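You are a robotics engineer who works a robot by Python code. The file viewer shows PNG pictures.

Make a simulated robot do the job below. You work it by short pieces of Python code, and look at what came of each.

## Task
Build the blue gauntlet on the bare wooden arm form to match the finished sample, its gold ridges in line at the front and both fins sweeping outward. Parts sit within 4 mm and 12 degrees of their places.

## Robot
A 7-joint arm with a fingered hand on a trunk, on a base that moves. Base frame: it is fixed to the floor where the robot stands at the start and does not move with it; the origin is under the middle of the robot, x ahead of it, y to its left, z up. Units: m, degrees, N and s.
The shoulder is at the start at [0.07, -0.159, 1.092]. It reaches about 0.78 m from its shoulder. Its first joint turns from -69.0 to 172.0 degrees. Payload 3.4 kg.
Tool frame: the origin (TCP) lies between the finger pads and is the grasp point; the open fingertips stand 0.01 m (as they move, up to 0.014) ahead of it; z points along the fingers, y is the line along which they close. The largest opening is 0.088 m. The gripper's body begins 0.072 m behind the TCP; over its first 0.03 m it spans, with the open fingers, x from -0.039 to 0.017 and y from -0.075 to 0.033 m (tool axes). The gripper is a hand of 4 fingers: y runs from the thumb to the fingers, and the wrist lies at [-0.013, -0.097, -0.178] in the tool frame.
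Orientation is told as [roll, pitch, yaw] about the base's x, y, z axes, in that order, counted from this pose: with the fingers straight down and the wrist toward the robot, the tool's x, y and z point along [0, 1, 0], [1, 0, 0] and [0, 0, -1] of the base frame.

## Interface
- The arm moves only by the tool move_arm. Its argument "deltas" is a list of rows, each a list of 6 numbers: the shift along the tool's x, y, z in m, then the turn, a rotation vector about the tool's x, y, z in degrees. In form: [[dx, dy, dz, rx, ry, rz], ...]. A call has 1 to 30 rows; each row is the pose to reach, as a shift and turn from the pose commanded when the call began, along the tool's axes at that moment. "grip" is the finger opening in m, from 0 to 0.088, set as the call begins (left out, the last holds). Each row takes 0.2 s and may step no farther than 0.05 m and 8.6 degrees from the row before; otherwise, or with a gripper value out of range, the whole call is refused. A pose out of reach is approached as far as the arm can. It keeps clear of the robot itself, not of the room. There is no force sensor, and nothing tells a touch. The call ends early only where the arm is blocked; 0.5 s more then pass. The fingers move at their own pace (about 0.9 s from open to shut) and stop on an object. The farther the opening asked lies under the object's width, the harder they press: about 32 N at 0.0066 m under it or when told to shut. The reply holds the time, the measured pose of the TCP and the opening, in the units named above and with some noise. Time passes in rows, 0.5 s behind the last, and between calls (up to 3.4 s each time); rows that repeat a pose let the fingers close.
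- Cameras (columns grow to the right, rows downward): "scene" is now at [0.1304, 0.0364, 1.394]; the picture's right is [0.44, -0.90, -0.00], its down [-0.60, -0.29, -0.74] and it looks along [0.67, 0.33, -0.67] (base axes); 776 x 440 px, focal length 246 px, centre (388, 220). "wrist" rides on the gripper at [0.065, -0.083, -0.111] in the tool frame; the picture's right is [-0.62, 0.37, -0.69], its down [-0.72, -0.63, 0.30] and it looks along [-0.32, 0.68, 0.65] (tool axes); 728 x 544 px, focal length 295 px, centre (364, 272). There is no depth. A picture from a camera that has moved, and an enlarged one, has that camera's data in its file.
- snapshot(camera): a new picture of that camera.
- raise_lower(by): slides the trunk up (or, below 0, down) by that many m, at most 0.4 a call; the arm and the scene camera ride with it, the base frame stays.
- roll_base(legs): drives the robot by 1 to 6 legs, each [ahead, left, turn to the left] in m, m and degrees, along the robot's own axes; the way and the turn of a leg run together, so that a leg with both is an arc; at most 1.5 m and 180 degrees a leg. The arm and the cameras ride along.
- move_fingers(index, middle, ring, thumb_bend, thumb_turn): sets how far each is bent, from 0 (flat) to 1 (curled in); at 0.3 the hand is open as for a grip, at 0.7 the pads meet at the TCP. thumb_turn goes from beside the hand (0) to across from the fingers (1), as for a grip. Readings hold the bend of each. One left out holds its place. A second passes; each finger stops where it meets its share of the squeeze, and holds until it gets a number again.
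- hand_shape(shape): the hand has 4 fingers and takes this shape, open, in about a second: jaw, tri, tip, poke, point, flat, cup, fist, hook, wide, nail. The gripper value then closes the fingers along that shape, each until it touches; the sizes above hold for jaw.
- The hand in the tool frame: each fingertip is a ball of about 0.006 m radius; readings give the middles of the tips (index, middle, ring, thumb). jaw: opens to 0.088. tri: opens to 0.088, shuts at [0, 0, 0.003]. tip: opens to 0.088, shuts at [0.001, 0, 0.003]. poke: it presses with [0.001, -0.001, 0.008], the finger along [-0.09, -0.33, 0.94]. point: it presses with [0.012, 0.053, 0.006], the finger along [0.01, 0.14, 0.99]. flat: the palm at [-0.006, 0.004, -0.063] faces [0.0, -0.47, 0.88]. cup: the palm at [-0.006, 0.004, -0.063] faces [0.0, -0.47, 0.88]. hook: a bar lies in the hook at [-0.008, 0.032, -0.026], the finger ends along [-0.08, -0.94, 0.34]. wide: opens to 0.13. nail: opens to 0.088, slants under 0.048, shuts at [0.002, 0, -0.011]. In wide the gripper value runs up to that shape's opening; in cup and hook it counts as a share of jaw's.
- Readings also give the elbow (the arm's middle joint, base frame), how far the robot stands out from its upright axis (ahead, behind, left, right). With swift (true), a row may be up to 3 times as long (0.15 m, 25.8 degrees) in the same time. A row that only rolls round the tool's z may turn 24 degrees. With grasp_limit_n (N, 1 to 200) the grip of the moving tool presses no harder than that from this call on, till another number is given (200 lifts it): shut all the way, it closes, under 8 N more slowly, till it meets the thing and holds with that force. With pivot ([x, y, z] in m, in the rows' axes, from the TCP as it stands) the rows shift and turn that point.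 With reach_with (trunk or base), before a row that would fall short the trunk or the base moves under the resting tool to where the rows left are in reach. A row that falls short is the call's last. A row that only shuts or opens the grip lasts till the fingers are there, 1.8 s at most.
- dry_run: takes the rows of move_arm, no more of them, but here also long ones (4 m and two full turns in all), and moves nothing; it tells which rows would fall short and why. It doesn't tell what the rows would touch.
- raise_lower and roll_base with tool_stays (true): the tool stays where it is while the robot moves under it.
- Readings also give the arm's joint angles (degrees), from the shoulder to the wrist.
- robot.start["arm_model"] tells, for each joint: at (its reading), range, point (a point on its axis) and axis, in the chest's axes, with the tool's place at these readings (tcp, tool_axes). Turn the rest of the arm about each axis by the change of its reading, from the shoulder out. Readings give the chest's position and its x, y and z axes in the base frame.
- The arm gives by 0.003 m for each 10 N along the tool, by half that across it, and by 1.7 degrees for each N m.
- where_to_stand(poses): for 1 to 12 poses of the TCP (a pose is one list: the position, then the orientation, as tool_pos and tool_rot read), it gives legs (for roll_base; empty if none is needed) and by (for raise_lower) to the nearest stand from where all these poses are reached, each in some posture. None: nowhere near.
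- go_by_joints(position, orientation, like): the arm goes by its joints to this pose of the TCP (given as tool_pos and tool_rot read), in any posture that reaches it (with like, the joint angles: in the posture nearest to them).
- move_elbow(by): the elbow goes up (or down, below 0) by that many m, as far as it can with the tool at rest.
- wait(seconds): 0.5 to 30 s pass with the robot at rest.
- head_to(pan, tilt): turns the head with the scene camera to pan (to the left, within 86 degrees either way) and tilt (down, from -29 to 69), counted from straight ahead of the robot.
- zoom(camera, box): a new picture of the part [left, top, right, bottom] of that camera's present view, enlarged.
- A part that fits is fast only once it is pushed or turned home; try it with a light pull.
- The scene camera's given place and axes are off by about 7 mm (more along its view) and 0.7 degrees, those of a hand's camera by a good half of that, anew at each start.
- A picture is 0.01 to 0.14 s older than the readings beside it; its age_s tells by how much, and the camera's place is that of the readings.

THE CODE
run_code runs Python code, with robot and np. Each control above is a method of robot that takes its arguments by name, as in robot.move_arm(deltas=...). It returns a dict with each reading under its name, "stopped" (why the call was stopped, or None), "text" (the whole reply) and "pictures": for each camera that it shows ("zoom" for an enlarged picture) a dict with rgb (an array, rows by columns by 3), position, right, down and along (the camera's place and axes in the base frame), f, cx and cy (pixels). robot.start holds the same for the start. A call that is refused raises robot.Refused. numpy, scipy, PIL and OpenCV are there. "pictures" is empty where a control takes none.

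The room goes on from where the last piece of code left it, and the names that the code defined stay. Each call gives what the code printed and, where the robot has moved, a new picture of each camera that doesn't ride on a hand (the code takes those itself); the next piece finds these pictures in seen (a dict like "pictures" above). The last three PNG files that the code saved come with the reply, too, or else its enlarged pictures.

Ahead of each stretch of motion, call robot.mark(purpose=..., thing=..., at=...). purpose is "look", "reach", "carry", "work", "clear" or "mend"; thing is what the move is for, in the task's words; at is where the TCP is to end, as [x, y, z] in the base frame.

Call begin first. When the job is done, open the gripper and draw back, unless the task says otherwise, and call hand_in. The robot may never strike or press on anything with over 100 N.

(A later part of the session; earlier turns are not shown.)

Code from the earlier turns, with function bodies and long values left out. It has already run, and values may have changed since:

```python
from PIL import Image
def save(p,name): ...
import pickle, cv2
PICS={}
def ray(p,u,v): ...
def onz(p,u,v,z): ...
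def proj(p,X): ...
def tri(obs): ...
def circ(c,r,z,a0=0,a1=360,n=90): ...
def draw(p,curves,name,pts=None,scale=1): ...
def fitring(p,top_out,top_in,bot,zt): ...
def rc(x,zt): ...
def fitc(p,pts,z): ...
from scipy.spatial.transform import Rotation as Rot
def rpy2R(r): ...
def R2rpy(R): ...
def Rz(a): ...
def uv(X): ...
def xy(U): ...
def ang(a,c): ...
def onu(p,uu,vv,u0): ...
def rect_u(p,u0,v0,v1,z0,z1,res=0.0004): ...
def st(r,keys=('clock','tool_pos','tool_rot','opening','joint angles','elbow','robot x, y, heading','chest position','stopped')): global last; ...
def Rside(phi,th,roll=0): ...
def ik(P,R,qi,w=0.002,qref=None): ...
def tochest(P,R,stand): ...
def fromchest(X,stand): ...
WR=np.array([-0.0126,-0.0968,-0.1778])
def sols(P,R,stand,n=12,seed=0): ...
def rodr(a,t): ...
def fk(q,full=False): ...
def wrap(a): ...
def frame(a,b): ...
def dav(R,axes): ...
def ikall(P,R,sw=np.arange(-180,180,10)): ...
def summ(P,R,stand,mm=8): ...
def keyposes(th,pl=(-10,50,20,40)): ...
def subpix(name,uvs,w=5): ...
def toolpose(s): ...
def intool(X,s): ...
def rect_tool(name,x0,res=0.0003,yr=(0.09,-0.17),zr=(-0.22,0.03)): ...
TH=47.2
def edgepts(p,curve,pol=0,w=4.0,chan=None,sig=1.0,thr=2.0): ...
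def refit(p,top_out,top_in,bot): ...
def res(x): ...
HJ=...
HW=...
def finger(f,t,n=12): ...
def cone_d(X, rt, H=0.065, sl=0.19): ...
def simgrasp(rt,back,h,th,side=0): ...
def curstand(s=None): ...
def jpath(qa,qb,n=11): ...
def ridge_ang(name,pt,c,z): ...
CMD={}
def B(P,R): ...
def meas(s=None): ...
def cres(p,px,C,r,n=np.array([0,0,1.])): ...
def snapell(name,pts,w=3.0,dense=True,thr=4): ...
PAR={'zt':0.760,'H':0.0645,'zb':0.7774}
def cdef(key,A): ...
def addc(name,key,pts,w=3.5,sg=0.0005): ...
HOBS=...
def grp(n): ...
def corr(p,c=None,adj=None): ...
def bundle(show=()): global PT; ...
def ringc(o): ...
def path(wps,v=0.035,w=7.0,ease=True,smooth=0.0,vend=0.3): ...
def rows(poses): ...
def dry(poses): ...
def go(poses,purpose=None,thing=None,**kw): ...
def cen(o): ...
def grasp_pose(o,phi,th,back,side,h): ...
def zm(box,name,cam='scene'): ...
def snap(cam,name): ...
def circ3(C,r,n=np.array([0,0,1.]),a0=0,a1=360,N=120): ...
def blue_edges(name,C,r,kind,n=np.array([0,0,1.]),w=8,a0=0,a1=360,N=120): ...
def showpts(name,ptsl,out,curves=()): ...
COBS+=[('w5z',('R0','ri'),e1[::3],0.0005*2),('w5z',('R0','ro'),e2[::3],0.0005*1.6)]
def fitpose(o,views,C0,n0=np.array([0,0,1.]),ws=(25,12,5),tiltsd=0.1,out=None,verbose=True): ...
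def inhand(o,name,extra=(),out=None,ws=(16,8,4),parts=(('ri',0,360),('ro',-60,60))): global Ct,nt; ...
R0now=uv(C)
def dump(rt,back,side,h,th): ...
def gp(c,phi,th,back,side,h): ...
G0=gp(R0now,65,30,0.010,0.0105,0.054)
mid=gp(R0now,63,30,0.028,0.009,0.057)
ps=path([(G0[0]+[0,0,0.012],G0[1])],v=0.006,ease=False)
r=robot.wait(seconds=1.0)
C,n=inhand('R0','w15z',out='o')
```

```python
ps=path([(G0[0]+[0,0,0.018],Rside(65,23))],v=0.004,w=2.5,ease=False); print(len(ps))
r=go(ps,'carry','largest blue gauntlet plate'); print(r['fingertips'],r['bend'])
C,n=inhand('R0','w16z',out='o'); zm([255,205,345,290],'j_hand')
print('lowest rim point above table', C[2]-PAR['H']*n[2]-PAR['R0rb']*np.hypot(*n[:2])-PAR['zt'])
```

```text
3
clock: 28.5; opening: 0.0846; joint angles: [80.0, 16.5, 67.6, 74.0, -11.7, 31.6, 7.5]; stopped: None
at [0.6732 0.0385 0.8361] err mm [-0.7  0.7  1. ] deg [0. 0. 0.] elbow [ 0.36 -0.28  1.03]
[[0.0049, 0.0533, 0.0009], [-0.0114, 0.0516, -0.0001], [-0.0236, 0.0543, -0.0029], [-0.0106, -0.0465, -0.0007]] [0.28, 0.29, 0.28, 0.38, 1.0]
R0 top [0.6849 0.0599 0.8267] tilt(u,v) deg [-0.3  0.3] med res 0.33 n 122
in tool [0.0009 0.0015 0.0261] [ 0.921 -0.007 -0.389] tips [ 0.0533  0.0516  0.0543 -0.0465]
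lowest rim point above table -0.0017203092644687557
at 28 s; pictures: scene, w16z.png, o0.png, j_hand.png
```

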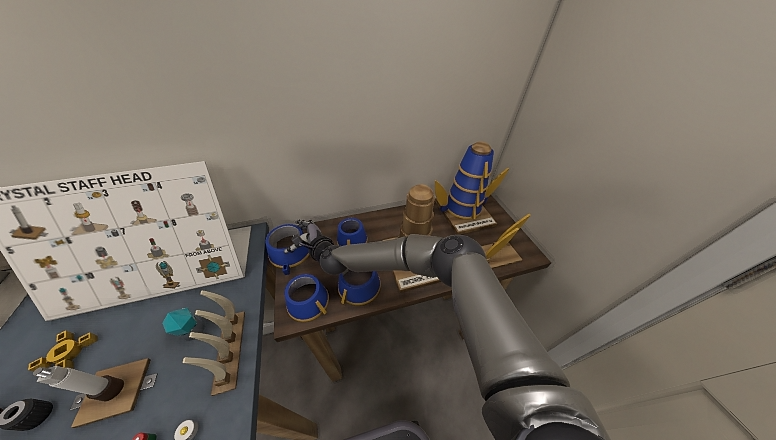

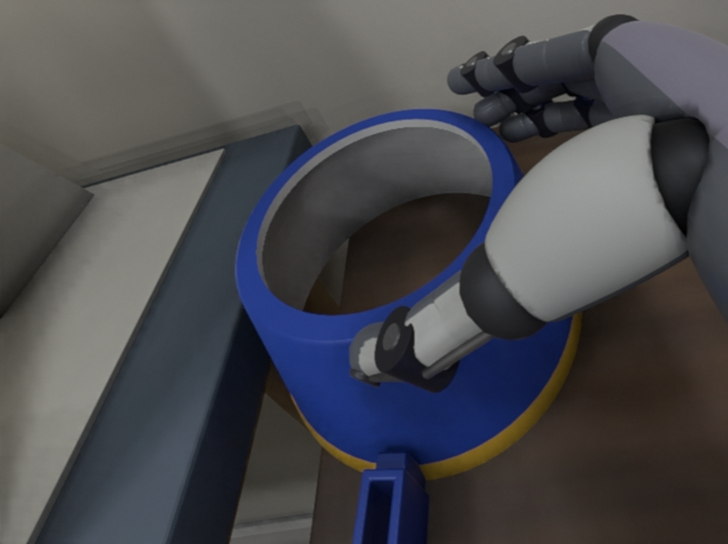

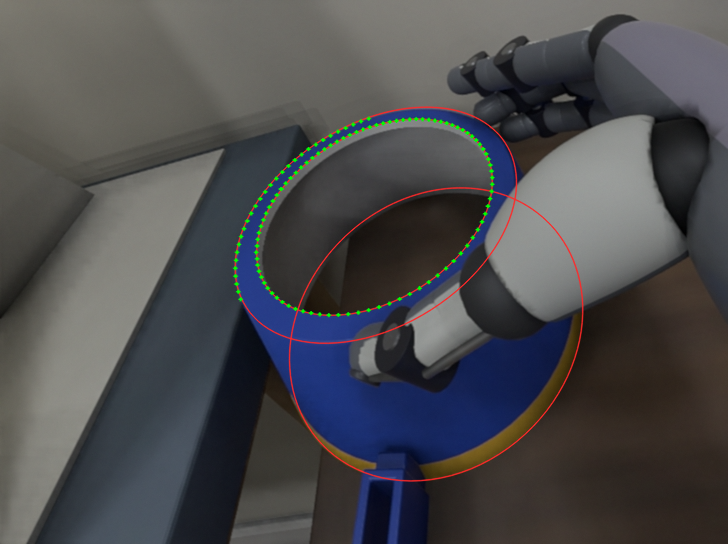

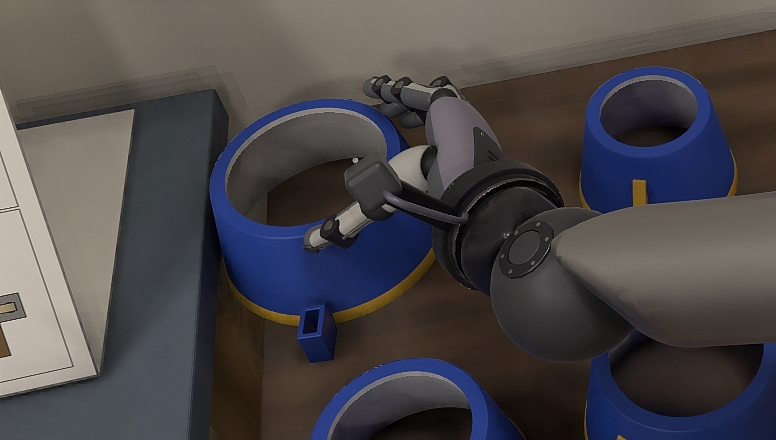

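```python
R0now=uv(C); R0C=C.copy()
def crop(name,box,s=3,gain=1.6):
    im=PICS[name]['rgb'][box[1]:box[3],box[0]:box[2]]; return np.clip(cv2.resize(im,None,fx=s,fy=s,interpolation=cv2.INTER_CUBIC)*gain,0,255).astype(np.uint8)
Image.fromarray(np.vstack([np.hstack([crop(n,(320,270,500,430),2.5) for n in ('w12z','w13z','w15z')]),np.hstack([crop(n,(440,0,620,160),2.5) for n in ('w12z','w13z','w15z')])])).save('o1.png')
print(last['text'])
```

```text
clock: 28.5
tool_pos: [0.4292, 0.5201, 0.8361]
tool_rot: [67.0, 0.0, 22.2]
opening: 0.0846
shape: fingers
bend: [0.28, 0.29, 0.28, 0.38, 1.0]
fingertips: [[0.0049, 0.0533, 0.0009], [-0.0114, 0.0516, -0.0001], [-0.0236, 0.0543, -0.0029], [-0.0106, -0.0465, -0.0007]]
joint angles: [80.0, 16.5, 67.6, 74.0, -11.7, 31.6, 7.5]
elbow: [0.4486, 0.0703, 1.026]
joints allow a turn about the tool's z of: [110.0, -80.0]
trunk travel left (down, up): [-0.709, 0.131]
robot x, y, heading: [0.0571, -0.0261, 45.6]
stands out: [0.71, 0.257, 0.259, 0.288]
chest position: [0.0584, -0.0241, 1.0879]
chest axes: [[0.6975, 0.7166, -0.001], [-0.7166, 0.6975, 0.0006], [0.0011, 0.0003, 1.0]]
head pan, tilt: [-15.0, 46.0]
at 28 s; pictures: o1.png
```

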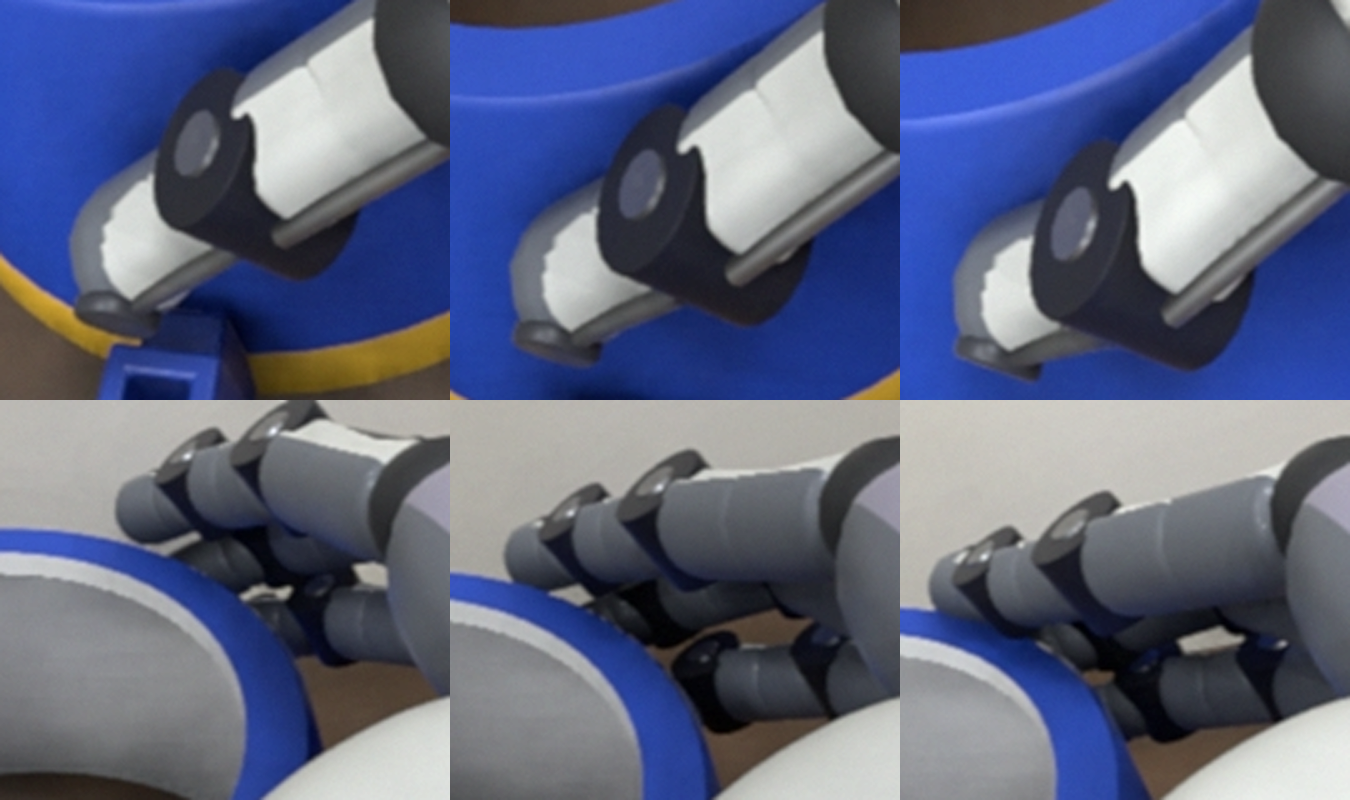

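```python
def tipover(name,idx,s=4,half=45,c=None):
    p=corr(name,c); Pm,Rm=toolpose(p['state']); X=Pm+Rm@np.array(p['state']['fingertips'][idx]); d=X-p['position']; d/=np.linalg.norm(d)
    q=proj(p,X)[0]; ring=proj(p,circ3(X,0.006,d,N=60)); rr=np.abs(ring-q).max()*2.2; s=150/rr
    M=np.array([[s,0,150-s*q[0]],[0,s,150-s*q[1]]]); im=cv2.warpAffine(p['rgb'],M,(300,300),flags=cv2.INTER_CUBIC); im=np.clip(im*1.7,0,255).astype(np.uint8)
    cv2.polylines(im,[np.round((ring*s+M[:,2])*16).astype(np.int32)],True,(255,40,40),1,cv2.LINE_AA,4); cv2.putText(im,name+str(idx),(5,15),0,0.5,(255,255,0)); return im
rows_=[[('b_hand',3),('c_hand',3),('i_hand',3),('e_hand',3)],[('w2hand',3),('w11z',3),('w5z',3),('w15z',3)],[('b_hand',0),('c_hand',0),('w2hand',0),('w11z',0)],[('w11z',1),('w11z',2),('w9z',0),('w9z',2)]]
Image.fromarray(np.vstack([np.hstack([tipover(*a) for a in r_]) for r_ in rows_])).save('o1.png')
```

```text
at 28 s; pictures: o1.png
```

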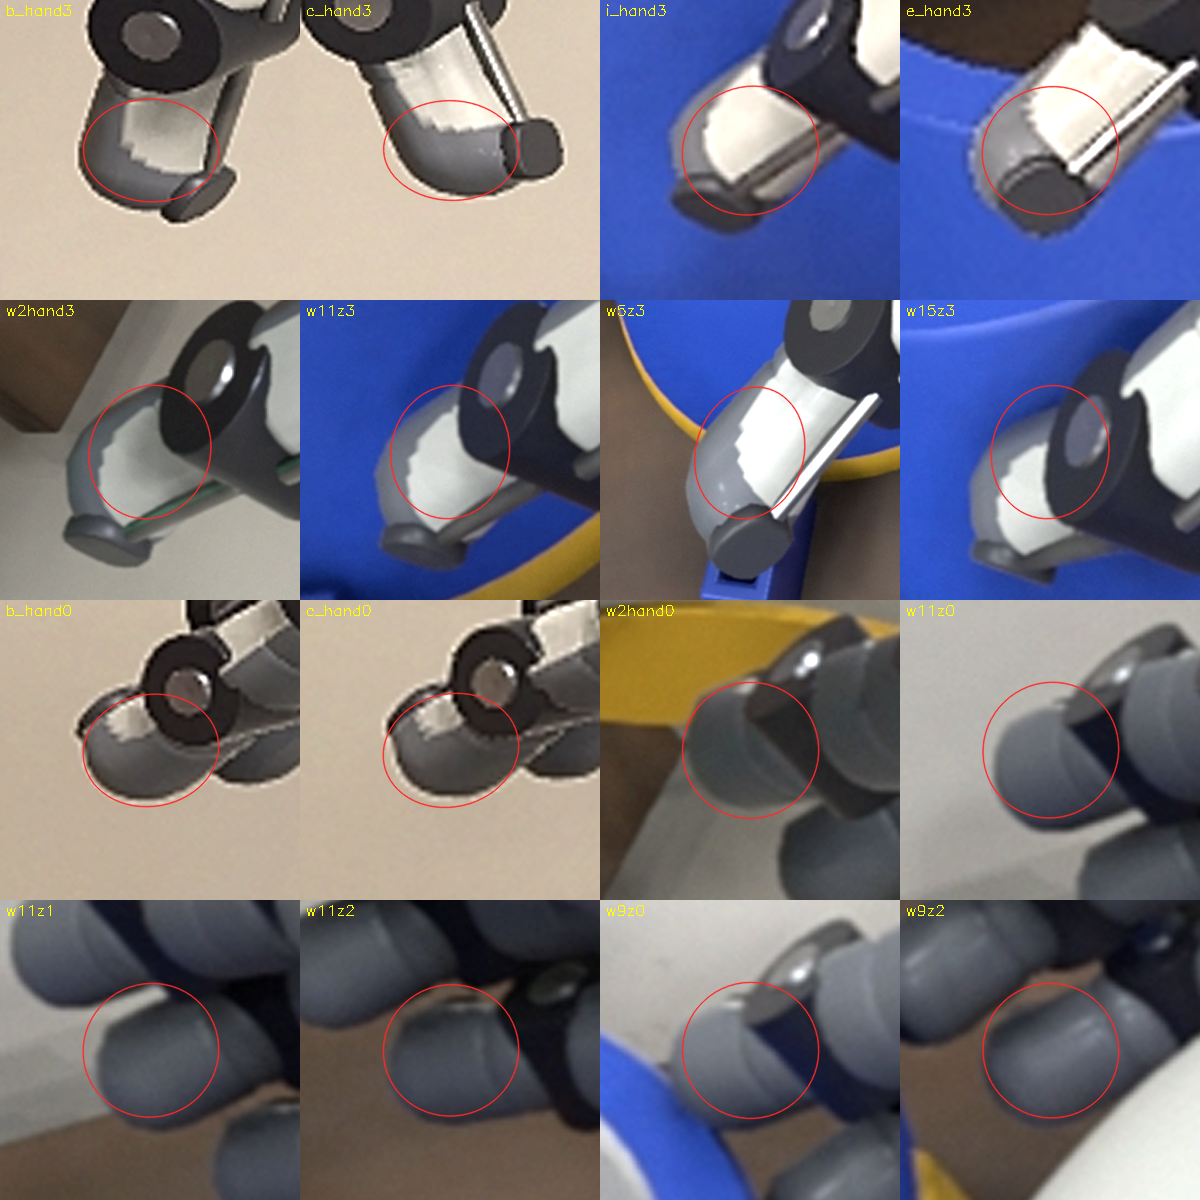

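```python
def tipobs(name,idx,dx,dy,sg=0.0006):
    p=corr(name); Pm,Rm=toolpose(p['state']); pt=np.array(p['state']['fingertips'][idx]); X=Pm+Rm@pt; d=X-p['position']; d/=np.linalg.norm(d)
    q=proj(p,X)[0]; ring=proj(p,circ3(X,0.006,d,N=60)); s=150/(np.abs(ring-q).max()*2.2)
    return (name,q[0]+dx/s,q[1]+dy/s,pt,sg)
new=[tipobs('w2hand',3,-18,18),tipobs('w11z',3,-10,19),tipobs('w5z',3,-8,26,0.0008),tipobs('w15z',3,-16,24,0.0008),tipobs('b_hand',3,-2,6,0.0008),tipobs('c_hand',3,8,-4,0.0008),tipobs('i_hand',3,-10,0,0.0008),tipobs('e_hand',3,-8,4,0.0008),
     tipobs('w11z',0,6,17,0.0008),tipobs('w11z',1,10,14,0.0008),tipobs('w11z',2,4,12,0.0008),tipobs('w9z',0,-12,14,0.0008),tipobs('w9z',2,-3,8,0.0008)]
HOBS+=new
e1=blue_edges('w6',*cdef(('R0','ri'),PAR),'ri',w=4); e2=blue_edges('w6',*cdef(('R0','ro'),PAR),'ro',w=4,a0=-10,a1=110,N=40)
COBS+=[('w6',('R0','ri'),e1[::3],0.0005*2),('w6',('R0','ro'),e2[::3],0.0005*1.6)]
bundle(['tBL','sock1','sock2'])
```

```text
rms 0.64 max 6.0
scene [ 7.2 -0.7  7.1] [ 0.15  0.38 -0.4 ]
wrist [-3.3  2.9  5. ] [-0.12 -0.16  0.04]
{'zt': 0.7607, 'H': 0.065, 'zb': 0.7807, 'R0ro': 0.0515, 'R0ri': 0.0436, 'R0rb': 0.0644, 'Rbro': 0.0465, 'Rbri': 0.0387, 'Rbrb': 0.0592, 'Raro': 0.0416, 'Rari': 0.0336, 'Rarb': 0.0542, 'R3ro': 0.037, 'R3ri': 0.0285, 'R3rb': 0.0491, 'Fr0': 0.048, 'Fz0': 0.0633, 'Fr1': 0.0426, 'Fz1': 0.1165, 'Fr2': 0.0377, 'Fz2': 0.1689, 'Fr3': 0.0328, 'Fz3': 0.2214, 'Fr4': 0.0274, 'Fz4': 0.2342, 'Fr5': 0.0192, 'Fz5': 0.2435}
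R0 [0.6826 0.0164] sd 0.5 0.7
Rb [ 0.5117 -0.122 ] sd 0.6 0.5
Ra [0.5026 0.0175] sd 0.5 0.6
R3 [ 0.6759 -0.1333] sd 0.7 0.6
F [ 0.5584 -0.2961] sd 0.9 0.6
sd zt 0.0010085869686867037
tBL [0.7923 0.1002 0.76  ]
sock1 [0.6013 0.0526 0.7856]
sock2 [0.5979 0.041  0.7832]
at 28 s; pictures: none, as the robot has not moved
```

```python
def contacts(o,name,C0,n0):
    s=PICS[name]['state']; Pm,Rm=toolpose(s); phi=np.degrees(np.arctan2(*uv(Rm[:,2])[1::-1]))
    C,n=fitpose(o,[(name,[('ri',0,360),('ro',phi-60,phi+60)])],C0,n0,ws=(25,12,5))
    f=Rm[:,2]-n*(n@Rm[:,2]); f/=np.linalg.norm(f); l=np.cross(n,f)
    for nm,t in zip('imrt',s['fingertips']):
        d=Pm+Rm@np.array(t)-C; h=d@n; rho=np.hypot(d@f,d@l); wall=PAR[o+'ro']+0.185*max(-h,0)
        print(f'   {nm}: h={h*1000:.1f} beta={np.degrees(np.arctan2(-d@f,abs(d@l))):.0f} gap={(rho-wall)*0.983*1000-6:.1f}',end='')
    print(); return C,n
up=np.array([0,0,1.])
for nm,c,n0 in (('w7z',[0.680,0.029,0.8257],up),('w8z',[0.679,0.032,0.832],xy([0.06,0.077,1])),('w12z',[0.690,0.041,0.8257],up),('w13z',[0.682,0.049,0.8257],up),('w15z',[0.680,0.054,0.833],xy([0.07,0.1,1])),('w16z',[0.687,0.06,0.8257],up)):
    print(nm); C,n=contacts('R0',nm,xy(c),n0)
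R0now=uv(C); R0C=C.copy()
J=corr('j_hand'); X=(onz(J,308,361,PAR['zt']+0.001)+onz(J,335,360,PAR['zt']+0.001))/2
print('socket dir',ang(X,C)-TH,np.hypot(*(X-C)[:2]))
print('blue table',tri([(corr('w12z'),268,78),(corr('g_hand'),213,90),(corr('w5z'),122,48),(corr('w4z'),71,62)]))
print(uv(tri([(corr('w12z'),268,78),(corr('g_hand'),213,90),(corr('w5z'),122,48),(corr('w4z'),71,62)])[0]))
```

```text
w7z
R0 top [0.6805 0.0281 0.8251] tilt(u,v) deg [-0.1  0.3] med res 0.29 n 122
   i: h=-6.0 beta=25 gap=-1.5   m: h=-18.7 beta=31 gap=-2.4   r: h=-28.7 beta=41 gap=-1.8   t: h=-7.8 beta=27 gap=-2.3
w8z
R0 top [0.6799 0.0316 0.8323] tilt(u,v) deg [3.5 4.4] med res 0.31 n 122
   i: h=-4.9 beta=25 gap=-1.2   m: h=-18.1 beta=32 gap=-1.7   r: h=-28.6 beta=40 gap=-0.1   t: h=-9.9 beta=32 gap=-1.9
w12z
R0 top [0.6909 0.0411 0.8255] tilt(u,v) deg [-0.1  0.3] med res 0.31 n 122
   i: h=2.6 beta=19 gap=1.0   m: h=-10.6 beta=24 gap=1.8   r: h=-21.5 beta=32 gap=5.2   t: h=-18.3 beta=15 gap=5.2
w13z
R0 top [0.6826 0.0486 0.8256] tilt(u,v) deg [-0.3  0.3] med res 0.27 n 122
   i: h=-0.9 beta=14 gap=1.1   m: h=-15.5 beta=21 gap=-0.5   r: h=-26.8 beta=29 gap=-0.1   t: h=-16.4 beta=21 gap=-2.2
w15z
R0 top [0.6812 0.0534 0.8335] tilt(u,v) deg [4.2 6.1] med res 0.25 n 122
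   i: h=-0.7 beta=13 gap=-0.9   m: h=-15.5 beta=20 gap=-1.7   r: h=-26.6 beta=26 gap=-1.4   t: h=-17.7 beta=24 gap=-4.3
w16z
R0 top [0.6878 0.0598 0.8254] tilt(u,v) deg [-0.3  0.3] med res 0.3 n 122
   i: h=14.5 beta=25 gap=-3.3   m: h=-0.1 beta=33 gap=-1.5   r: h=-10.3 beta=37 gap=2.9   t: h=1.5 beta=31 gap=1.4
socket dir 173.6693113402058 0.0888803878858352
blue table (array([0.44945578, 0.66661121, 0.79746112]), [0.0005376264407913847, 0.0005754762090943803, 0.001279373537255398, 0.0001818680275559626])
[0.79449138 0.12314406 0.79746112]
at 28 s; pictures: none, as the robot has not moved
```

```python
from scipy.optimize import minimize
def minmu(pts,nrm,W,F,com=np.array([0,0,0.03])):
    """pts, outward normals in the ring frame; the last is the thumb; fingers share F equally"""
    k=len(pts); T=[]
    for n in nrm:
        a=np.cross(n,[0,0,1.]); a/=np.linalg.norm(a); T.append((a,np.cross(n,a)))
    def forces(x):
        N=np.r_[np.full(k-1,F/(k-1)),x[-2]]; return N,np.array([-N[i]*nrm[i]+x[2*i]*T[i][0]+x[2*i+1]*T[i][1] for i in range(k)])
    def eq(x):
        N,f=forces(x); return np.r_[f.sum(0)+[0,0,-W],np.cross(pts-com,f).sum(0)*20]
    def ineq(x):
        N,f=forces(x); return x[-1]*N-np.sqrt(x[0:2*k:2]**2+x[1:2*k:2]**2+1e-6)
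    s=minimize(lambda x:x[-1],np.r_[np.zeros(2*k)+0.1,F,1.0],constraints=[{'type':'eq','fun':eq},{'type':'ineq','fun':ineq}],method='SLSQP',options={'maxiter':300})
    return s.x[-1]
def conecontact(rt,h,beta,side,gam=10.5):
    b,g=np.radians([beta,gam]); r=rt+0.185*max(-h,0); e=np.array([-np.sin(b),side*np.cos(b),0]); return r*e+[0,0,0.065+min(h,0)],e*np.cos(g)+[0,0,np.sin(g)]
def case(L,rt=0.0515):
    cs=[conecontact(rt,*l) for l in L]; P=np.array([c[0] for c in cs]); N=np.array([c[1] for c in cs]); return [round(minmu(P,N,W,F),2) for W,F in ((0,14),(1.2,14),(1.2,32))]
print('try1',case([(-.007,25,-1),(-.020,31,-1),(-.030,41,-1),(-.009,27,1)]))
print('try2',case([(0,15,-1,25),(-.0165,20,-1),(-.028,26,-1),(-.019,24,1)]))
def simc(rt,back,h,th,side,use=('index','middle','ring','thumb')):
    R=Rside(0,th); P=np.array([-back,side,h]); pts=[];nr=[];ts=[]
    for f in use:
        for t in np.arange(1.2,-1,-0.01):
            X,r,s=finger(f,t); X=X@R.T+P; d,n=cone_d(X,rt); k=np.argmin(d-r)
            if (d-r)[k]<=-0.0012: break
        pts.append(X[k]-n[k]*d[k]); nr.append(n[k]); ts.append(round(t,2))
    return np.array(pts),np.array(nr),ts
for th in (15,22,30):
  for back,side,h in ((0.014,0.006,0.046),(0.010,0.006,0.046),(0.010,0.003,0.046),(0.006,0.006,0.046),(0.010,0.006,0.050)):
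    o=[]
    for use in (('index','middle','ring','thumb'),('index','middle','thumb')):
        P,N,ts=simc(0.0515,back,h,th,side,use); o.append([round(minmu(P,N,W,F),2) for W,F in ((1.2,14),(1.2,32))])
    print(th,back,side,h,ts,'z',P[:,2].round(3),o)
```

```text
try1 [np.float64(0.77), np.float64(0.76), np.float64(0.69)]
try2 [np.float64(0.5), np.float64(0.58), np.float64(0.49)]
15 0.014 0.006 0.046 [np.float64(0.64), np.float64(0.65), np.float64(0.2)] z [0.052 0.038 0.038] [[np.float64(0.61), np.float64(0.52)], [np.float64(0.73), np.float64(0.56)]]
15 0.01 0.006 0.046 [np.float64(0.7), np.float64(0.71), np.float64(0.35)] z [0.054 0.039 0.042] [[np.float64(0.68), np.float64(0.58)], [np.float64(0.8), np.float64(0.62)]]
15 0.01 0.003 0.046 [np.float64(0.57), np.float64(0.59), np.float64(0.58)] z [0.054 0.039 0.044] [[np.float64(0.74), np.float64(0.64)], [np.float64(0.87), np.float64(0.68)]]
15 0.006 0.006 0.046 [np.float64(0.77), np.float64(0.77), np.float64(0.58)] z [0.058 0.04  0.046] [[np.float64(0.8), np.float64(0.69)], [np.float64(0.86), np.float64(0.7)]]
15 0.01 0.006 0.05 [np.float64(0.67), np.float64(0.68), np.float64(0.28)] z [0.058 0.043 0.045] [[np.float64(0.64), np.float64(0.55)], [np.float64(0.75), np.float64(0.59)]]
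22 0.014 0.006 0.046 [np.float64(0.65), np.float64(0.63), np.float64(0.16)] z [0.053 0.039 0.039] [[np.float64(0.59), np.float64(0.5)], [np.float64(0.7), np.float64(0.54)]]
22 0.01 0.006 0.046 [np.float64(0.71), np.float64(0.69), np.float64(0.29)] z [0.055 0.04  0.045] [[np.float64(0.68), np.float64(0.58)], [np.float64(0.77), np.float64(0.61)]]
22 0.01 0.003 0.046 [np.float64(0.58), np.float64(0.57), np.float64(0.52)] z [0.055 0.039 0.047] [[np.float64(0.75), np.float64(0.64)], [np.float64(0.85), np.float64(0.67)]]
22 0.006 0.006 0.046 [np.float64(0.79), np.float64(0.75), np.float64(0.52)] z [0.061 0.041 0.049] [[np.float64(0.78), np.float64(0.68)], [np.float64(0.81), np.float64(0.68)]]
22 0.01 0.006 0.05 [np.float64(0.67), np.float64(0.66), np.float64(0.23)] z [0.059 0.043 0.047] [[np.float64(0.63), np.float64(0.54)], [np.float64(0.71), np.float64(0.56)]]
30 0.014 0.006 0.046 [np.float64(0.66), np.float64(0.61), np.float64(0.13)] z [0.055 0.04  0.039] [[np.float64(0.58), np.float64(0.51)], [np.float64(0.68), np.float64(0.53)]]
30 0.01 0.006 0.046 [np.float64(0.73), np.float64(0.67), np.float64(0.25)] z [0.062 0.04  0.048] [[np.float64(0.73), np.float64(0.63)], [np.float64(0.73), np.float64(0.62)]]
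30 0.01 0.003 0.046 [np.float64(0.6), np.float64(0.55), np.float64(0.49)] z [0.062 0.04  0.052] [[np.float64(0.83), np.float64(0.72)], [np.float64(0.8), np.float64(0.7)]]
30 0.006 0.006 0.046 [np.float64(0.82), np.float64(0.72), np.float64(0.49)] z [0.065 0.043 0.055] [[np.float64(0.8), np.float64(0.72)], [np.float64(0.8), np.float64(0.7)]]
30 0.01 0.006 0.05 [np.float64(0.69), np.float64(0.64), np.float64(0.19)] z [0.065 0.044 0.048] [[np.float64(0.66), np.float64(0.57)], [np.float64(0.68), np.float64(0.57)]]
at 28 s; pictures: none, as the robot has not moved
```

```python
zm([150,150,330,330],'k_left'); zm([272,255,302,282],'k_sock'); snap('wrist','w17')
for pt in [(250,226),(268,226),(262,300),(257,400),(248,282),(205,163)]: print(pt,uv(onz(corr('s2'),*pt,0.797)).round(3))
print('sign top corner',uv(tri([(corr('s2'),206,164),(corr('s1'),281,3),(corr('s0'),194,181)])[0]).round(3),'bottom',uv(tri([(corr('s2'),246,283),(corr('s1'),309,142),(corr('s0'),235,293)])[0]).round(3))
```

```text
(250, 226) [0.797 0.174 0.797]
(268, 226) [0.782 0.118 0.797]
(262, 300) [0.519 0.122 0.797]
(257, 400) [0.305 0.119 0.797]
(248, 282) [0.583 0.16  0.797]
(205, 163) [1.237 0.389 0.797]
sign top corner [0.75  0.169 1.061] bottom [0.525 0.132 0.883]
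at 28 s; pictures: k_left.png, k_sock.png, w17.png
```

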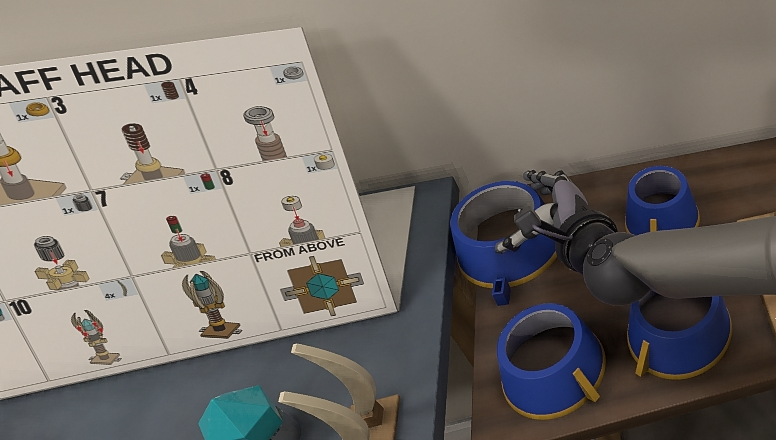

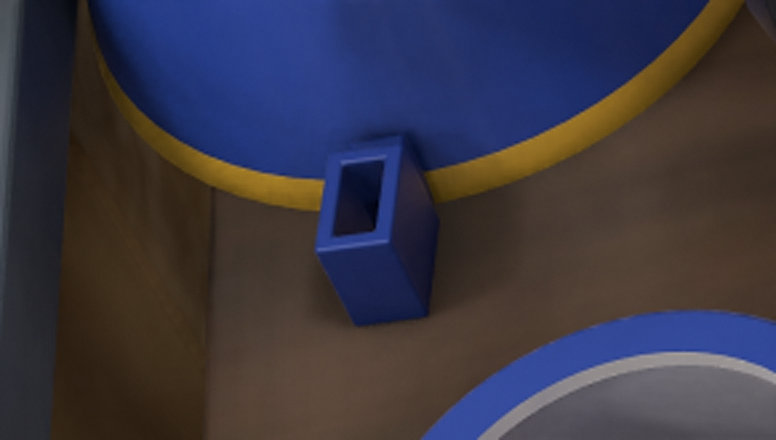

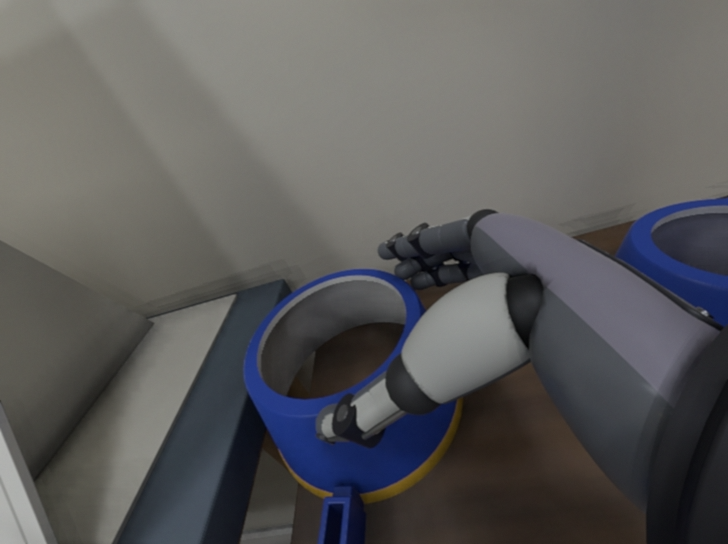

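```python
def simc(rt,back,h,th,side,use=('index','middle','ring','thumb')):
    R=Rside(0,th); P=np.array([-back,side,h]); pts=[];nr=[];ts=[]
    for f in use:
        for t in np.arange(1.2,-1.2,-0.02):
            X,r,s=finger(f,t); X=X@R.T+P; d,n=cone_d(X,rt); k=np.argmin(d-r)
            if (d-r)[k]<=-0.0012: break
        pts.append(X[k]-n[k]*d[k]); nr.append(n[k]); ts.append(round(float(t),2))
    return np.array(pts),np.array(nr),ts
def setthumb(x):
    HJ['thumb']=[[.006,-.026,-.081],[x*0.35,-.035,-.042],[x*0.76,-.0447,-.0165],[x,-.0494,0]]
    HW['thumb']=[[.006,-.026,-.081],[x*0.35,-.037,-.0434],[x*0.76,-.055,-.023],[x,-.0697,-.0113]]
for rt,W in ((0.0515,1.3),(0.0465,1.1),(0.0416,1.0),(0.037,0.9)):
    for tx in (0,-0.0116):
        setthumb(tx); out=[]
        for th in (12,20,30):
            best=[]
            for back in (0.008,0.011,0.014,0.017):
                for side in (0,0.004,0.008):
                    h=0.05; P,N,ts=simc(rt,back,h,th,side)
                    if P[0,2]>0.062: continue
                    best.append((round(float(minmu(P,N,W,32)),2),th,back,side,ts))
            best.sort(); out.append(best[0]); b0=[b for b in best if b[3]==0]
            if b0: out.append(b0[0][:3])
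        print(rt,tx,out)
```

```text
0.0515 0 [(0.5, 12, 0.017, 0.008, [0.64, 0.66, 0.74, -0.04]), (0.64, 12, 0.017), (0.48, 20, 0.017, 0.008, [0.64, 0.62, 0.66, -0.04]), (0.65, 20, 0.017), (0.49, 30, 0.017, 0.008, [0.66, 0.6, 0.56, -0.04]), (0.68, 30, 0.017)]
0.0515 -0.0116 [(0.48, 12, 0.014, 0.008, [0.68, 0.7, 0.82, 0.08]), (0.6, 12, 0.017), (0.47, 20, 0.011, 0.008, [0.74, 0.72, 0.8, 0.1]), (0.58, 20, 0.017), (0.48, 30, 0.011, 0.008, [0.74, 0.7, 0.7, 0.06]), (0.58, 30, 0.017)]
0.0465 0 [(0.42, 12, 0.008, 0.008, [0.54, 0.58, 0.7, -0.16]), (0.51, 12, 0.017), (0.4, 20, 0.011, 0.008, [0.52, 0.52, 0.56, -0.2]), (0.52, 20, 0.014), (0.39, 30, 0.011, 0.008, [0.52, 0.48, 0.48, -0.2]), (0.55, 30, 0.017)]
0.0465 -0.0116 [(0.4, 12, 0.008, 0.008, [0.54, 0.58, 0.7, -0.08]), (0.46, 12, 0.014), (0.4, 20, 0.008, 0.008, [0.56, 0.56, 0.62, -0.12]), (0.46, 20, 0.014), (0.44, 30, 0.011, 0.004, [0.36, 0.32, 0.3, -0.0]), (0.47, 30, 0.014)]
0.0416 0 [(0.35, 12, 0.008, 0.008, [0.32, 0.36, 0.46, -0.4]), (0.43, 12, 0.011), (0.34, 20, 0.008, 0.008, [0.34, 0.34, 0.4, -0.4]), (0.44, 20, 0.011), (0.38, 30, 0.011, 0.008, [0.32, 0.28, 0.24, -0.42]), (0.44, 30, 0.011)]
0.0416 -0.0116 [(0.35, 12, 0.008, 0.008, [0.32, 0.36, 0.46, -0.32]), (0.38, 12, 0.011), (0.37, 20, 0.008, 0.004, [0.16, 0.18, 0.22, -0.16]), (0.38, 20, 0.011), (0.41, 30, 0.008, 0, [-0.0, -0.0, -0.04, -0.02]), (0.41, 30, 0.008)]
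0.037 0 [(0.33, 12, 0.008, 0.008, [0.12, 0.16, 0.24, -0.62]), (0.38, 12, 0.008), (0.32, 20, 0.008, 0.008, [0.12, 0.14, 0.18, -0.62]), (0.37, 20, 0.008), (0.31, 30, 0.008, 0.008, [0.14, 0.12, 0.1, -0.6]), (0.35, 30, 0.008)]
0.037 -0.0116 [(0.33, 12, 0.008, 0, [-0.24, -0.18, -0.14, -0.16]), (0.33, 12, 0.008), (0.35, 20, 0.008, 0.004, [-0.06, -0.02, -0.0, -0.36]), (0.36, 20, 0.008), (0.39, 30, 0.008, 0, [-0.22, -0.2, -0.26, -0.22]), (0.39, 30, 0.008)]
at 28 s; pictures: none, as the robot has not moved
```

```python
K=corr('k_sock'); Cb=np.array([*R0C[:2],PAR['zt']])
def polar(X,a): d=Rz(-a)@uv(X-Cb); return d.round(4)
for h in (0.022,0.024,0.026):
    print(h,[polar(onz(K,*pt,PAR['zt']+h),173.7) for pt in [(317,251),(389,243),(331,153),(398,143)]])
print('bottom',[polar(onz(K,*pt,PAR['zt']),173.7) for pt in [(356,326),(428,318),(439,222)]])
stand=curstand()
def showik(P,R,sw=np.arange(0,130,15)):
    for s,q,m,e in ikall(*tochest(P,R,stand),sw=sw):
        if q[0]>30 and m>3: print('  ',s,q.round(0),round(m),'elbow',fromchest(e,stand).round(2))
def sockpose(c,a,th,rho=0.078,z=0.014,zbase=None): return np.array([c[0],c[1],(PAR['zt'] if zbase is None else zbase)+z])+Rz(a)@[rho,0,0],Rside(a,th)
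for th in (112,):
    P,R=sockpose(R0now,173.7,th); print('pick',P,P+R@WR); showik(P,R)
    P,R=sockpose(cen('F'),90,th,zbase=1.035); print('top',P,P+R@WR); showik(P,R)
    P,R=sockpose(cen('F'),90,th,zbase=PAR['zb']); print('place',P,P+R@WR); showik(P,R)
```

```text
0.022 [array([ 0.0871, -0.0068,  0.022 ]), array([0.0875, 0.0053, 0.022 ]), array([ 0.0665, -0.0068,  0.022 ]), array([0.0663, 0.0047, 0.022 ])]
0.024 [array([ 0.0885, -0.0061,  0.024 ]), array([0.089, 0.006, 0.024]), array([ 0.068, -0.006,  0.024]), array([0.0678, 0.0054, 0.024 ])]
0.026 [array([ 0.0899, -0.0054,  0.026 ]), array([0.0904, 0.0067, 0.026 ]), array([ 0.0695, -0.0053,  0.026 ]), array([0.0693, 0.0061, 0.026 ])]
bottom [array([ 0.0888, -0.0063,  0.    ]), array([0.0892, 0.0062, 0.    ]), array([0.0689, 0.0062, 0.    ])]
pick [0.61029797 0.0683643  0.77473954] [ 0.54508483 -0.02182423  0.94431287]
   15 [ 106.  -16.   19.   63. -128.   16.   56.] 7 elbow [ 0.35 -0.14  1.13]
   15 [ 106.  -16.   19.   63.   52.  -16. -124.] 7 elbow [ 0.35 -0.14  1.13]
   30 [102.  -9.  31.  63.  13. -12. -97.] 14 elbow [ 0.36 -0.17  1.12]
   45 [ 97.  -2.  44.  63. 146.  13. 118.] 18 elbow [ 0.37 -0.19  1.1 ]
   45 [ 97.  -2.  44.  63. -34. -13. -62.] 21 elbow [ 0.37 -0.19  1.1 ]
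   60 [ 91.   3.  56.  63. 116.  19. 136.] 26 elbow [ 0.37 -0.22  1.08]
   60 [ 91.   3.  56.  63. -64. -19. -44.] 26 elbow [ 0.37 -0.22  1.08]
   75 [ 84.   7.  70.  63.  98.  27. 142.] 30 elbow [ 0.37 -0.23  1.05]
   75 [ 84.   7.  70.  63. -82. -27. -38.] 30 elbow [ 0.37 -0.23  1.05]
   90 [ 76.   8.  83.  63.  84.  34. 142.] 30 elbow [ 0.36 -0.24  1.02]
   90 [ 76.   8.  83.  63. -96. -34. -38.] 31 elbow [ 0.36 -0.24  1.02]
   105 [ 68.   8.  97.  63.  73.  42. 140.] 31 elbow [ 0.35 -0.24  0.99]
   105 [  68.    8.   97.   63. -107.  -42.  -40.] 31 elbow [ 0.35 -0.24  0.99]
   120 [ 60.   7. 111.  63.  63.  49. 136.] 30 elbow [ 0.34 -0.23  0.96]
   120 [  60.    7.  111.   63. -117.  -49.  -44.] 30 elbow [ 0.34 -0.23  0.96]
top [ 0.55839327 -0.21810868  1.049     ] [ 0.46159327 -0.16318614  1.21857333]
   0 [ 162.   -3.    9.  103.  132.   31. -143.] 8 elbow [ 0.2  -0.2   1.35]
   0 [162.  -3.   9. 103. -48. -31.  37.] 8 elbow [ 0.2  -0.2   1.35]
   15 [ 160.    9.   18.  103.  114.   41. -133.] 10 elbow [ 0.21 -0.25  1.34]
   15 [160.   9.  18. 103. -66. -41.  47.] 10 elbow [ 0.21 -0.25  1.34]
   30 [ 155.   20.   29.  103.  101.   52. -128.] 15 elbow [ 0.22 -0.3   1.32]
   30 [155.  20.  29. 103. -79. -52.  52.] 15 elbow [ 0.22 -0.3   1.32]
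   45 [ 147.   29.   41.  103.   91.   63. -127.] 23 elbow [ 0.24 -0.34  1.29]
   45 [147.  29.  41. 103. -89. -63.  53.] 23 elbow [ 0.24 -0.34  1.29]
   60 [ 136.   38.   56.  103.   81.   75. -127.] 34 elbow [ 0.26 -0.37  1.25]
   60 [136.  38.  56. 103. -99. -75.  53.] 34 elbow [ 0.26 -0.37  1.25]
   75 [ 122.   43.   74.  103.   72.   86. -130.] 29 elbow [ 0.28 -0.39  1.2 ]
   75 [ 122.   43.   74.  103. -108.  -86.   50.] 29 elbow [ 0.28 -0.39  1.2 ]
   90 [ 106.   44.   94.  103.   62.   97. -135.] 18 elbow [ 0.3  -0.4   1.15]
   90 [ 106.   44.   94.  103. -118.  -97.   45.] 18 elbow [ 0.3  -0.4   1.15]
   105 [  90.   41.  114.  103.   52.  106. -141.] 9 elbow [ 0.31 -0.39  1.1 ]
   105 [  90.   41.  114.  103. -128. -106.   39.] 9 elbow [ 0.31 -0.39  1.1 ]
place [ 0.55839327 -0.21810868  0.79468382] [ 0.46159327 -0.16318614  0.96425715]
   0 [126.  -8.   6. 104.  57.  27. -61.] 15 elbow [ 0.33 -0.18  1.23]
   0 [ 126.   -8.    6.  104. -123.  -27.  119.] 15 elbow [ 0.33 -0.18  1.23]
   15 [124.   4.  15. 104.  58.  37. -73.] 27 elbow [ 0.34 -0.24  1.22]
   15 [ 124.    4.   15.  104. -122.  -37.  107.] 27 elbow [ 0.34 -0.24  1.22]
   30 [120.  15.  24. 104.  55.  47. -82.] 38 elbow [ 0.34 -0.29  1.2 ]
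   30 [ 120.   15.   24.  104. -125.  -47.   98.] 38 elbow [ 0.34 -0.29  1.2 ]
   45 [113.  26.  35. 104.  51.  56. -91.] 40 elbow [ 0.33 -0.33  1.17]
   45 [ 113.   26.   35.  104. -129.  -56.   89.] 35 elbow [ 0.33 -0.33  1.17]
   60 [ 104.   35.   49.  104.   46.   65. -100.] 40 elbow [ 0.32 -0.36  1.13]
   60 [ 104.   35.   49.  104. -134.  -65.   80.] 30 elbow [ 0.32 -0.36  1.13]
   75 [  91.   41.   66.  104.   40.   72. -109.] 40 elbow [ 0.31 -0.39  1.08]
   75 [  91.   41.   66.  104. -140.  -72.   71.] 24 elbow [ 0.31 -0.39  1.08]
   90 [  75.   44.   86.  104.   33.   79. -119.] 36 elbow [ 0.3  -0.4   1.03]
   90 [  75.   44.   86.  104. -147.  -79.   61.] 17 elbow [ 0.3  -0.4   1.03]
   105 [  59.   43.  106.  104.   25.   85. -129.] 30 elbow [ 0.28 -0.39  0.98]
   105 [  59.   43.  106.  104. -155.  -85.   51.] 9 elbow [ 0.28 -0.39  0.98]
   120 [  44.   38.  124.  104.   16.   89. -140.] 23 elbow [ 0.26 -0.37  0.93]
at 28 s; pictures: none, as the robot has not moved
```

```python
P1=np.array([0.635,-0.005,0.91]); R1=Rside(75,40)
ps=path([(CMD['P']+[-0.008,-0.016,0.022],Rside(66,26)),(P1,R1)],smooth=1); dry(ps)
r=go(ps,'mend','largest blue gauntlet plate')
r=robot.hand_shape(shape='tri'); st(r,('clock','opening','shape','bend','fingertips'))
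zm([230,170,560,470],'w18z',cam='wrist'); zm([255,180,375,290],'l_hand')
qc=np.array(last['joint angles']); stand=curstand()
P,R=sockpose(R0now,173.7,112); P2=P+[-0.025,-0.012,0.085]
showik(P2,R)
qb=[x[1] for x in ikall(*tochest(P2,R,stand),sw=[70]) if x[1][5]<0 and x[1][0]>30][0]; jpath(qc,qb,6)
```

```text
6 rows: every row is in reach
fingertips at the last pose, as now bent (base frame): [[0.478, 0.494, 0.913], [0.483, 0.484, 0.902], [0.49, 0.476, 0.894], [0.4, 0.432, 0.902]]
clock: 30.2; opening: 0.0789; joint angles: [111.7, 21.6, 47.0, 93.2, 21.9, 21.2, -13.0]; stopped: None
at [ 0.6344 -0.0048  0.9102] err mm [-0.6  0.2  0.2] deg [0.15 0.17 0.1 ] elbow [ 0.34 -0.31  1.17]
clock: 31.1; opening: 0.088; shape: tri; bend: [0.3, 0.3, 0.92, 0.3, 0.98]; fingertips: [[0.0059, 0.0507, 0.0027], [-0.0067, 0.0496, 0.0034], [-0.0201, -0.0059, -0.0413], [-0.0002, -0.0503, 0.0014]]
   15 [ 123.  -11.   25.   80. -132.   15.   62.] 12 elbow [ 0.33 -0.16  1.22]
   15 [ 123.  -11.   25.   80.   48.  -15. -118.] 12 elbow [ 0.33 -0.16  1.22]
   30 [118.  -2.  35.  80.  -2. -11. -79.] 21 elbow [ 0.34 -0.2   1.2 ]
   45 [112.   5.  47.  80. 129.  15. 139.] 28 elbow [ 0.35 -0.23  1.17]
   45 [112.   5.  47.  80. -51. -15. -41.] 28 elbow [ 0.35 -0.23  1.17]
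   60 [104.  11.  59.  80. 105.  24. 152.] 20 elbow [ 0.36 -0.25  1.14]
   60 [104.  11.  59.  80. -75. -24. -28.] 34 elbow [ 0.36 -0.25  1.14]
   75 [ 95.  15.  73.  80.  91.  33. 155.] 17 elbow [ 0.36 -0.27  1.1 ]
   75 [ 95.  15.  73.  80. -89. -33. -25.] 38 elbow [ 0.36 -0.27  1.1 ]
   90 [ 84.  17.  87.  80.  81.  43. 154.] 18 elbow [ 0.36 -0.28  1.06]
   90 [ 84.  17.  87.  80. -99. -43. -26.] 40 elbow [ 0.36 -0.28  1.06]
   105 [ 74.  16. 101.  80.  71.  52. 150.] 22 elbow [ 0.35 -0.28  1.02]
   105 [  74.   16.  101.   80. -109.  -52.  -30.] 39 elbow [ 0.35 -0.28  1.02]
   120 [ 65.  13. 115.  80.  62.  60. 146.] 26 elbow [ 0.34 -0.26  0.98]
   120 [  65.   13.  115.   80. -118.  -60.  -34.] 32 elbow [ 0.34 -0.26  0.98]
0.0 tcp [ 0.634 -0.003  0.911] wrist [ 0.5  -0.12  1.02] elbow [ 0.34 -0.31  1.17] z [ 0.19  0.74 -0.65]
0.2 tcp [0.607 0.048 0.92 ] wrist [ 0.51 -0.1   1.02] elbow [ 0.35 -0.3   1.16] z [ 0.05  0.7  -0.71]
0.4 tcp [0.578 0.078 0.913] wrist [ 0.51 -0.08  1.02] elbow [ 0.35 -0.29  1.15] z [-0.02  0.58 -0.82]
0.6 tcp [0.56  0.086 0.894] wrist [ 0.51 -0.06  1.02] elbow [ 0.36 -0.28  1.14] z [ 0.01  0.39 -0.92]
0.8 tcp [0.562 0.077 0.873] wrist [ 0.52 -0.05  1.03] elbow [ 0.36 -0.27  1.13] z [ 0.16  0.17 -0.97]
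1.0 tcp [0.585 0.056 0.86 ] wrist [ 0.52 -0.03  1.03] elbow [ 0.36 -0.27  1.12] z [ 0.37 -0.04 -0.93]
at 31 s; pictures: scene, w18z.png, l_hand.png
```

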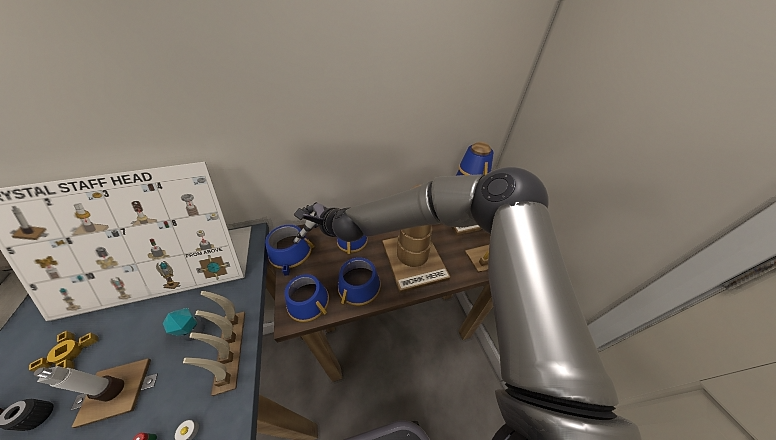

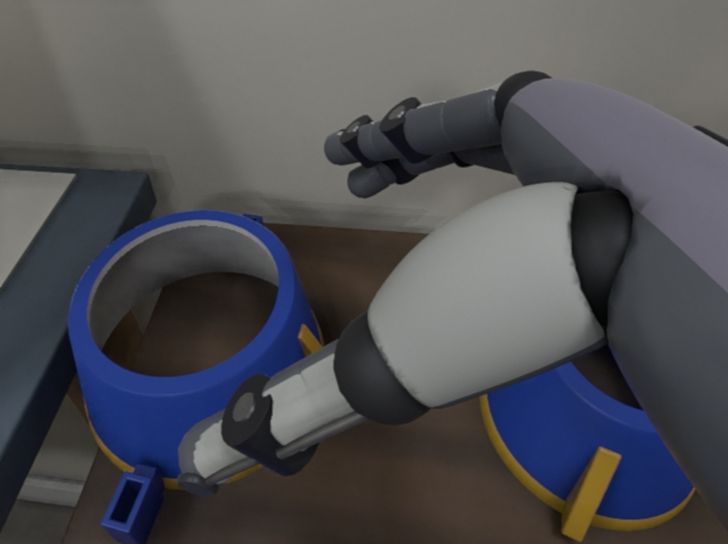

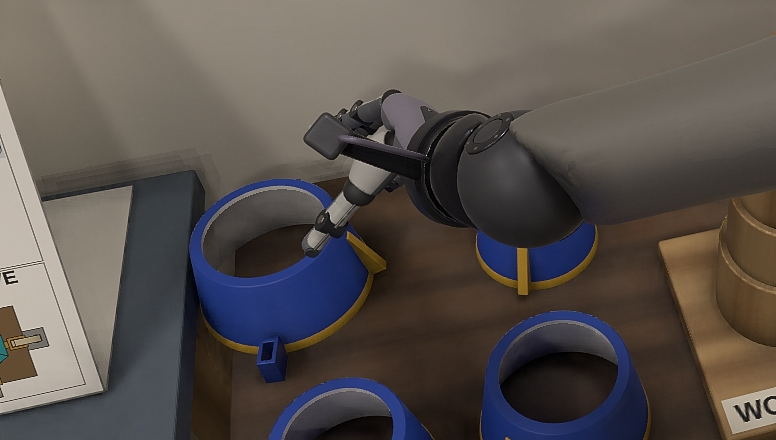

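```python
def gojoint(P,R,qb,purpose,thing):
    Pb,Rb_=B(P,R)
    robot.mark(purpose=purpose,thing=thing,at=[round(float(a),4) for a in Pb])
    r=robot.go_by_joints(position=[float(a) for a in Pb],orientation=[float(a) for a in R2rpy(Rb_)],like=[float(a) for a in qb]); st(r,('clock','opening','joint angles','stopped'))
    CMD['P'],CMD['R']=np.array(P),R; Pm,Rm=meas(); print('at',Pm.round(4),'err mm',((Pm-P)*1000).round(1),np.degrees(Rot.from_matrix(Rm@R.T).as_rotvec()).round(2)); return r
P2=P+[-0.03,-0.014,0.09]
qb=[x[1] for x in ikall(*tochest(P2,R,stand),sw=[70]) if x[1][5]<0 and x[1][0]>30][0]
r=gojoint(P2,R,qb,'mend','largest blue gauntlet plate')
snap('wrist','w19'); zm([245,205,365,320],'m_hand')
```

```text
clock: 33.9; opening: 0.0826; joint angles: [102.1, 13.4, 64.3, 82.3, -80.9, -27.5, -24.5]; stopped: None
at [0.5805 0.0545 0.8652] err mm [0.2 0.2 0.5] [0.11 0.09 0.  ]
at 34 s; pictures: scene, w19.png, m_hand.png
```

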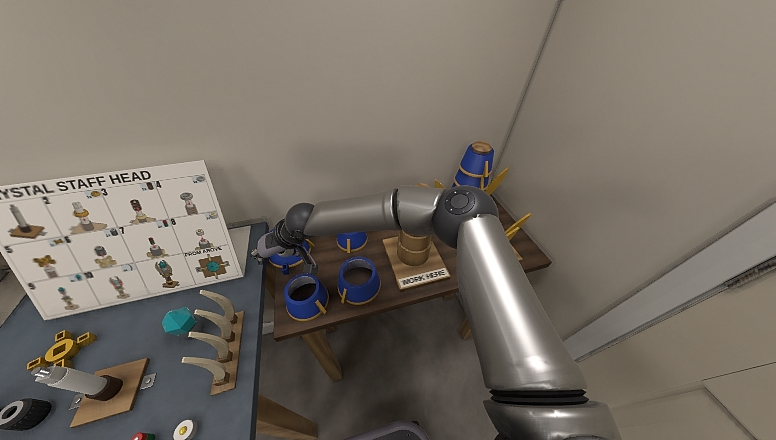

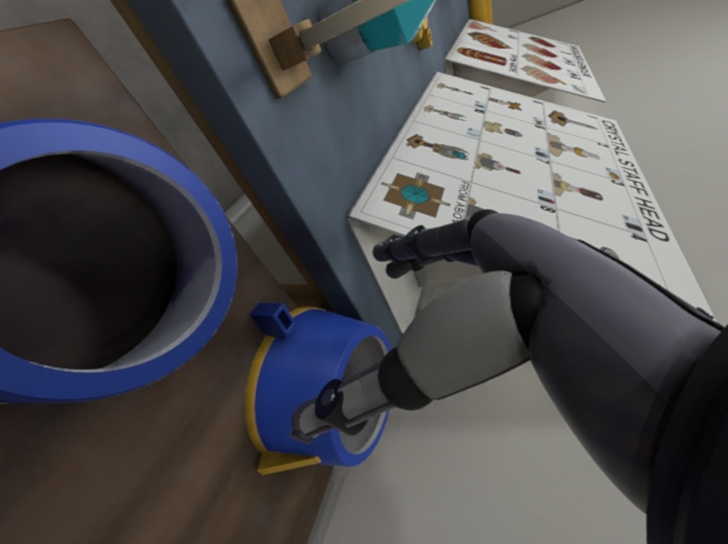

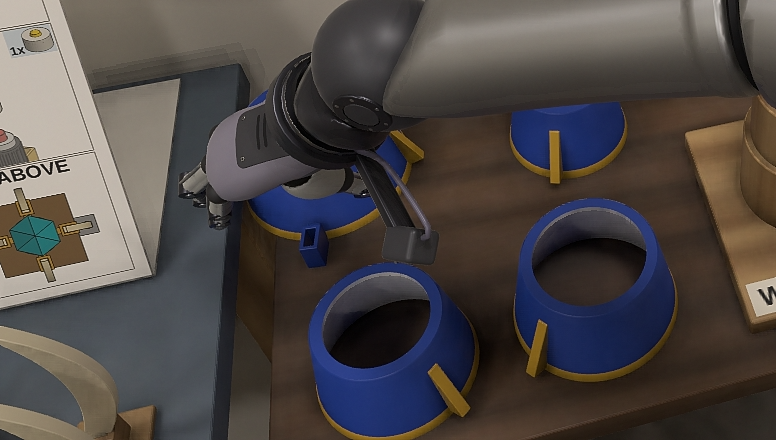

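```python
def sockbox(c,a,z0,r0=0.068,r1=0.089,w=0.006,h=0.024,R=None):
    R=Rz(a) if R is None else R
    f=lambda r,l,z: xy(np.array([c[0],c[1],z0])+R@[r,l,z])
    top=np.array([f(r0,-w,h),f(r1,-w,h),f(r1,w,h),f(r0,w,h),f(r0,-w,h)]); bot=np.array([f(r0,-w,0),f(r1,-w,0),f(r1,w,0),f(r0,w,0),f(r0,-w,0)])
    return [top,bot]+[np.array([top[i],bot[i]]) for i in range(4)]
zm([220,280,420,490],'w19z',cam='wrist')
Cb=xy([*R0now[:2],PAR['zt']])
draw(corr('w19z'),sockbox(R0now,173.7,PAR['zt'])+[circ3(Cb,PAR['R0rb']),circ3(Cb+[0,0,0.065],PAR['R0ro']),circ3(Cb+[0,0,0.065],PAR['R0ri'])],'o1')
draw(corr('w19'),ringc('Ra'),'o2')
```

```text
at 34 s; pictures: w19z.png, o1.png, o2.png
```

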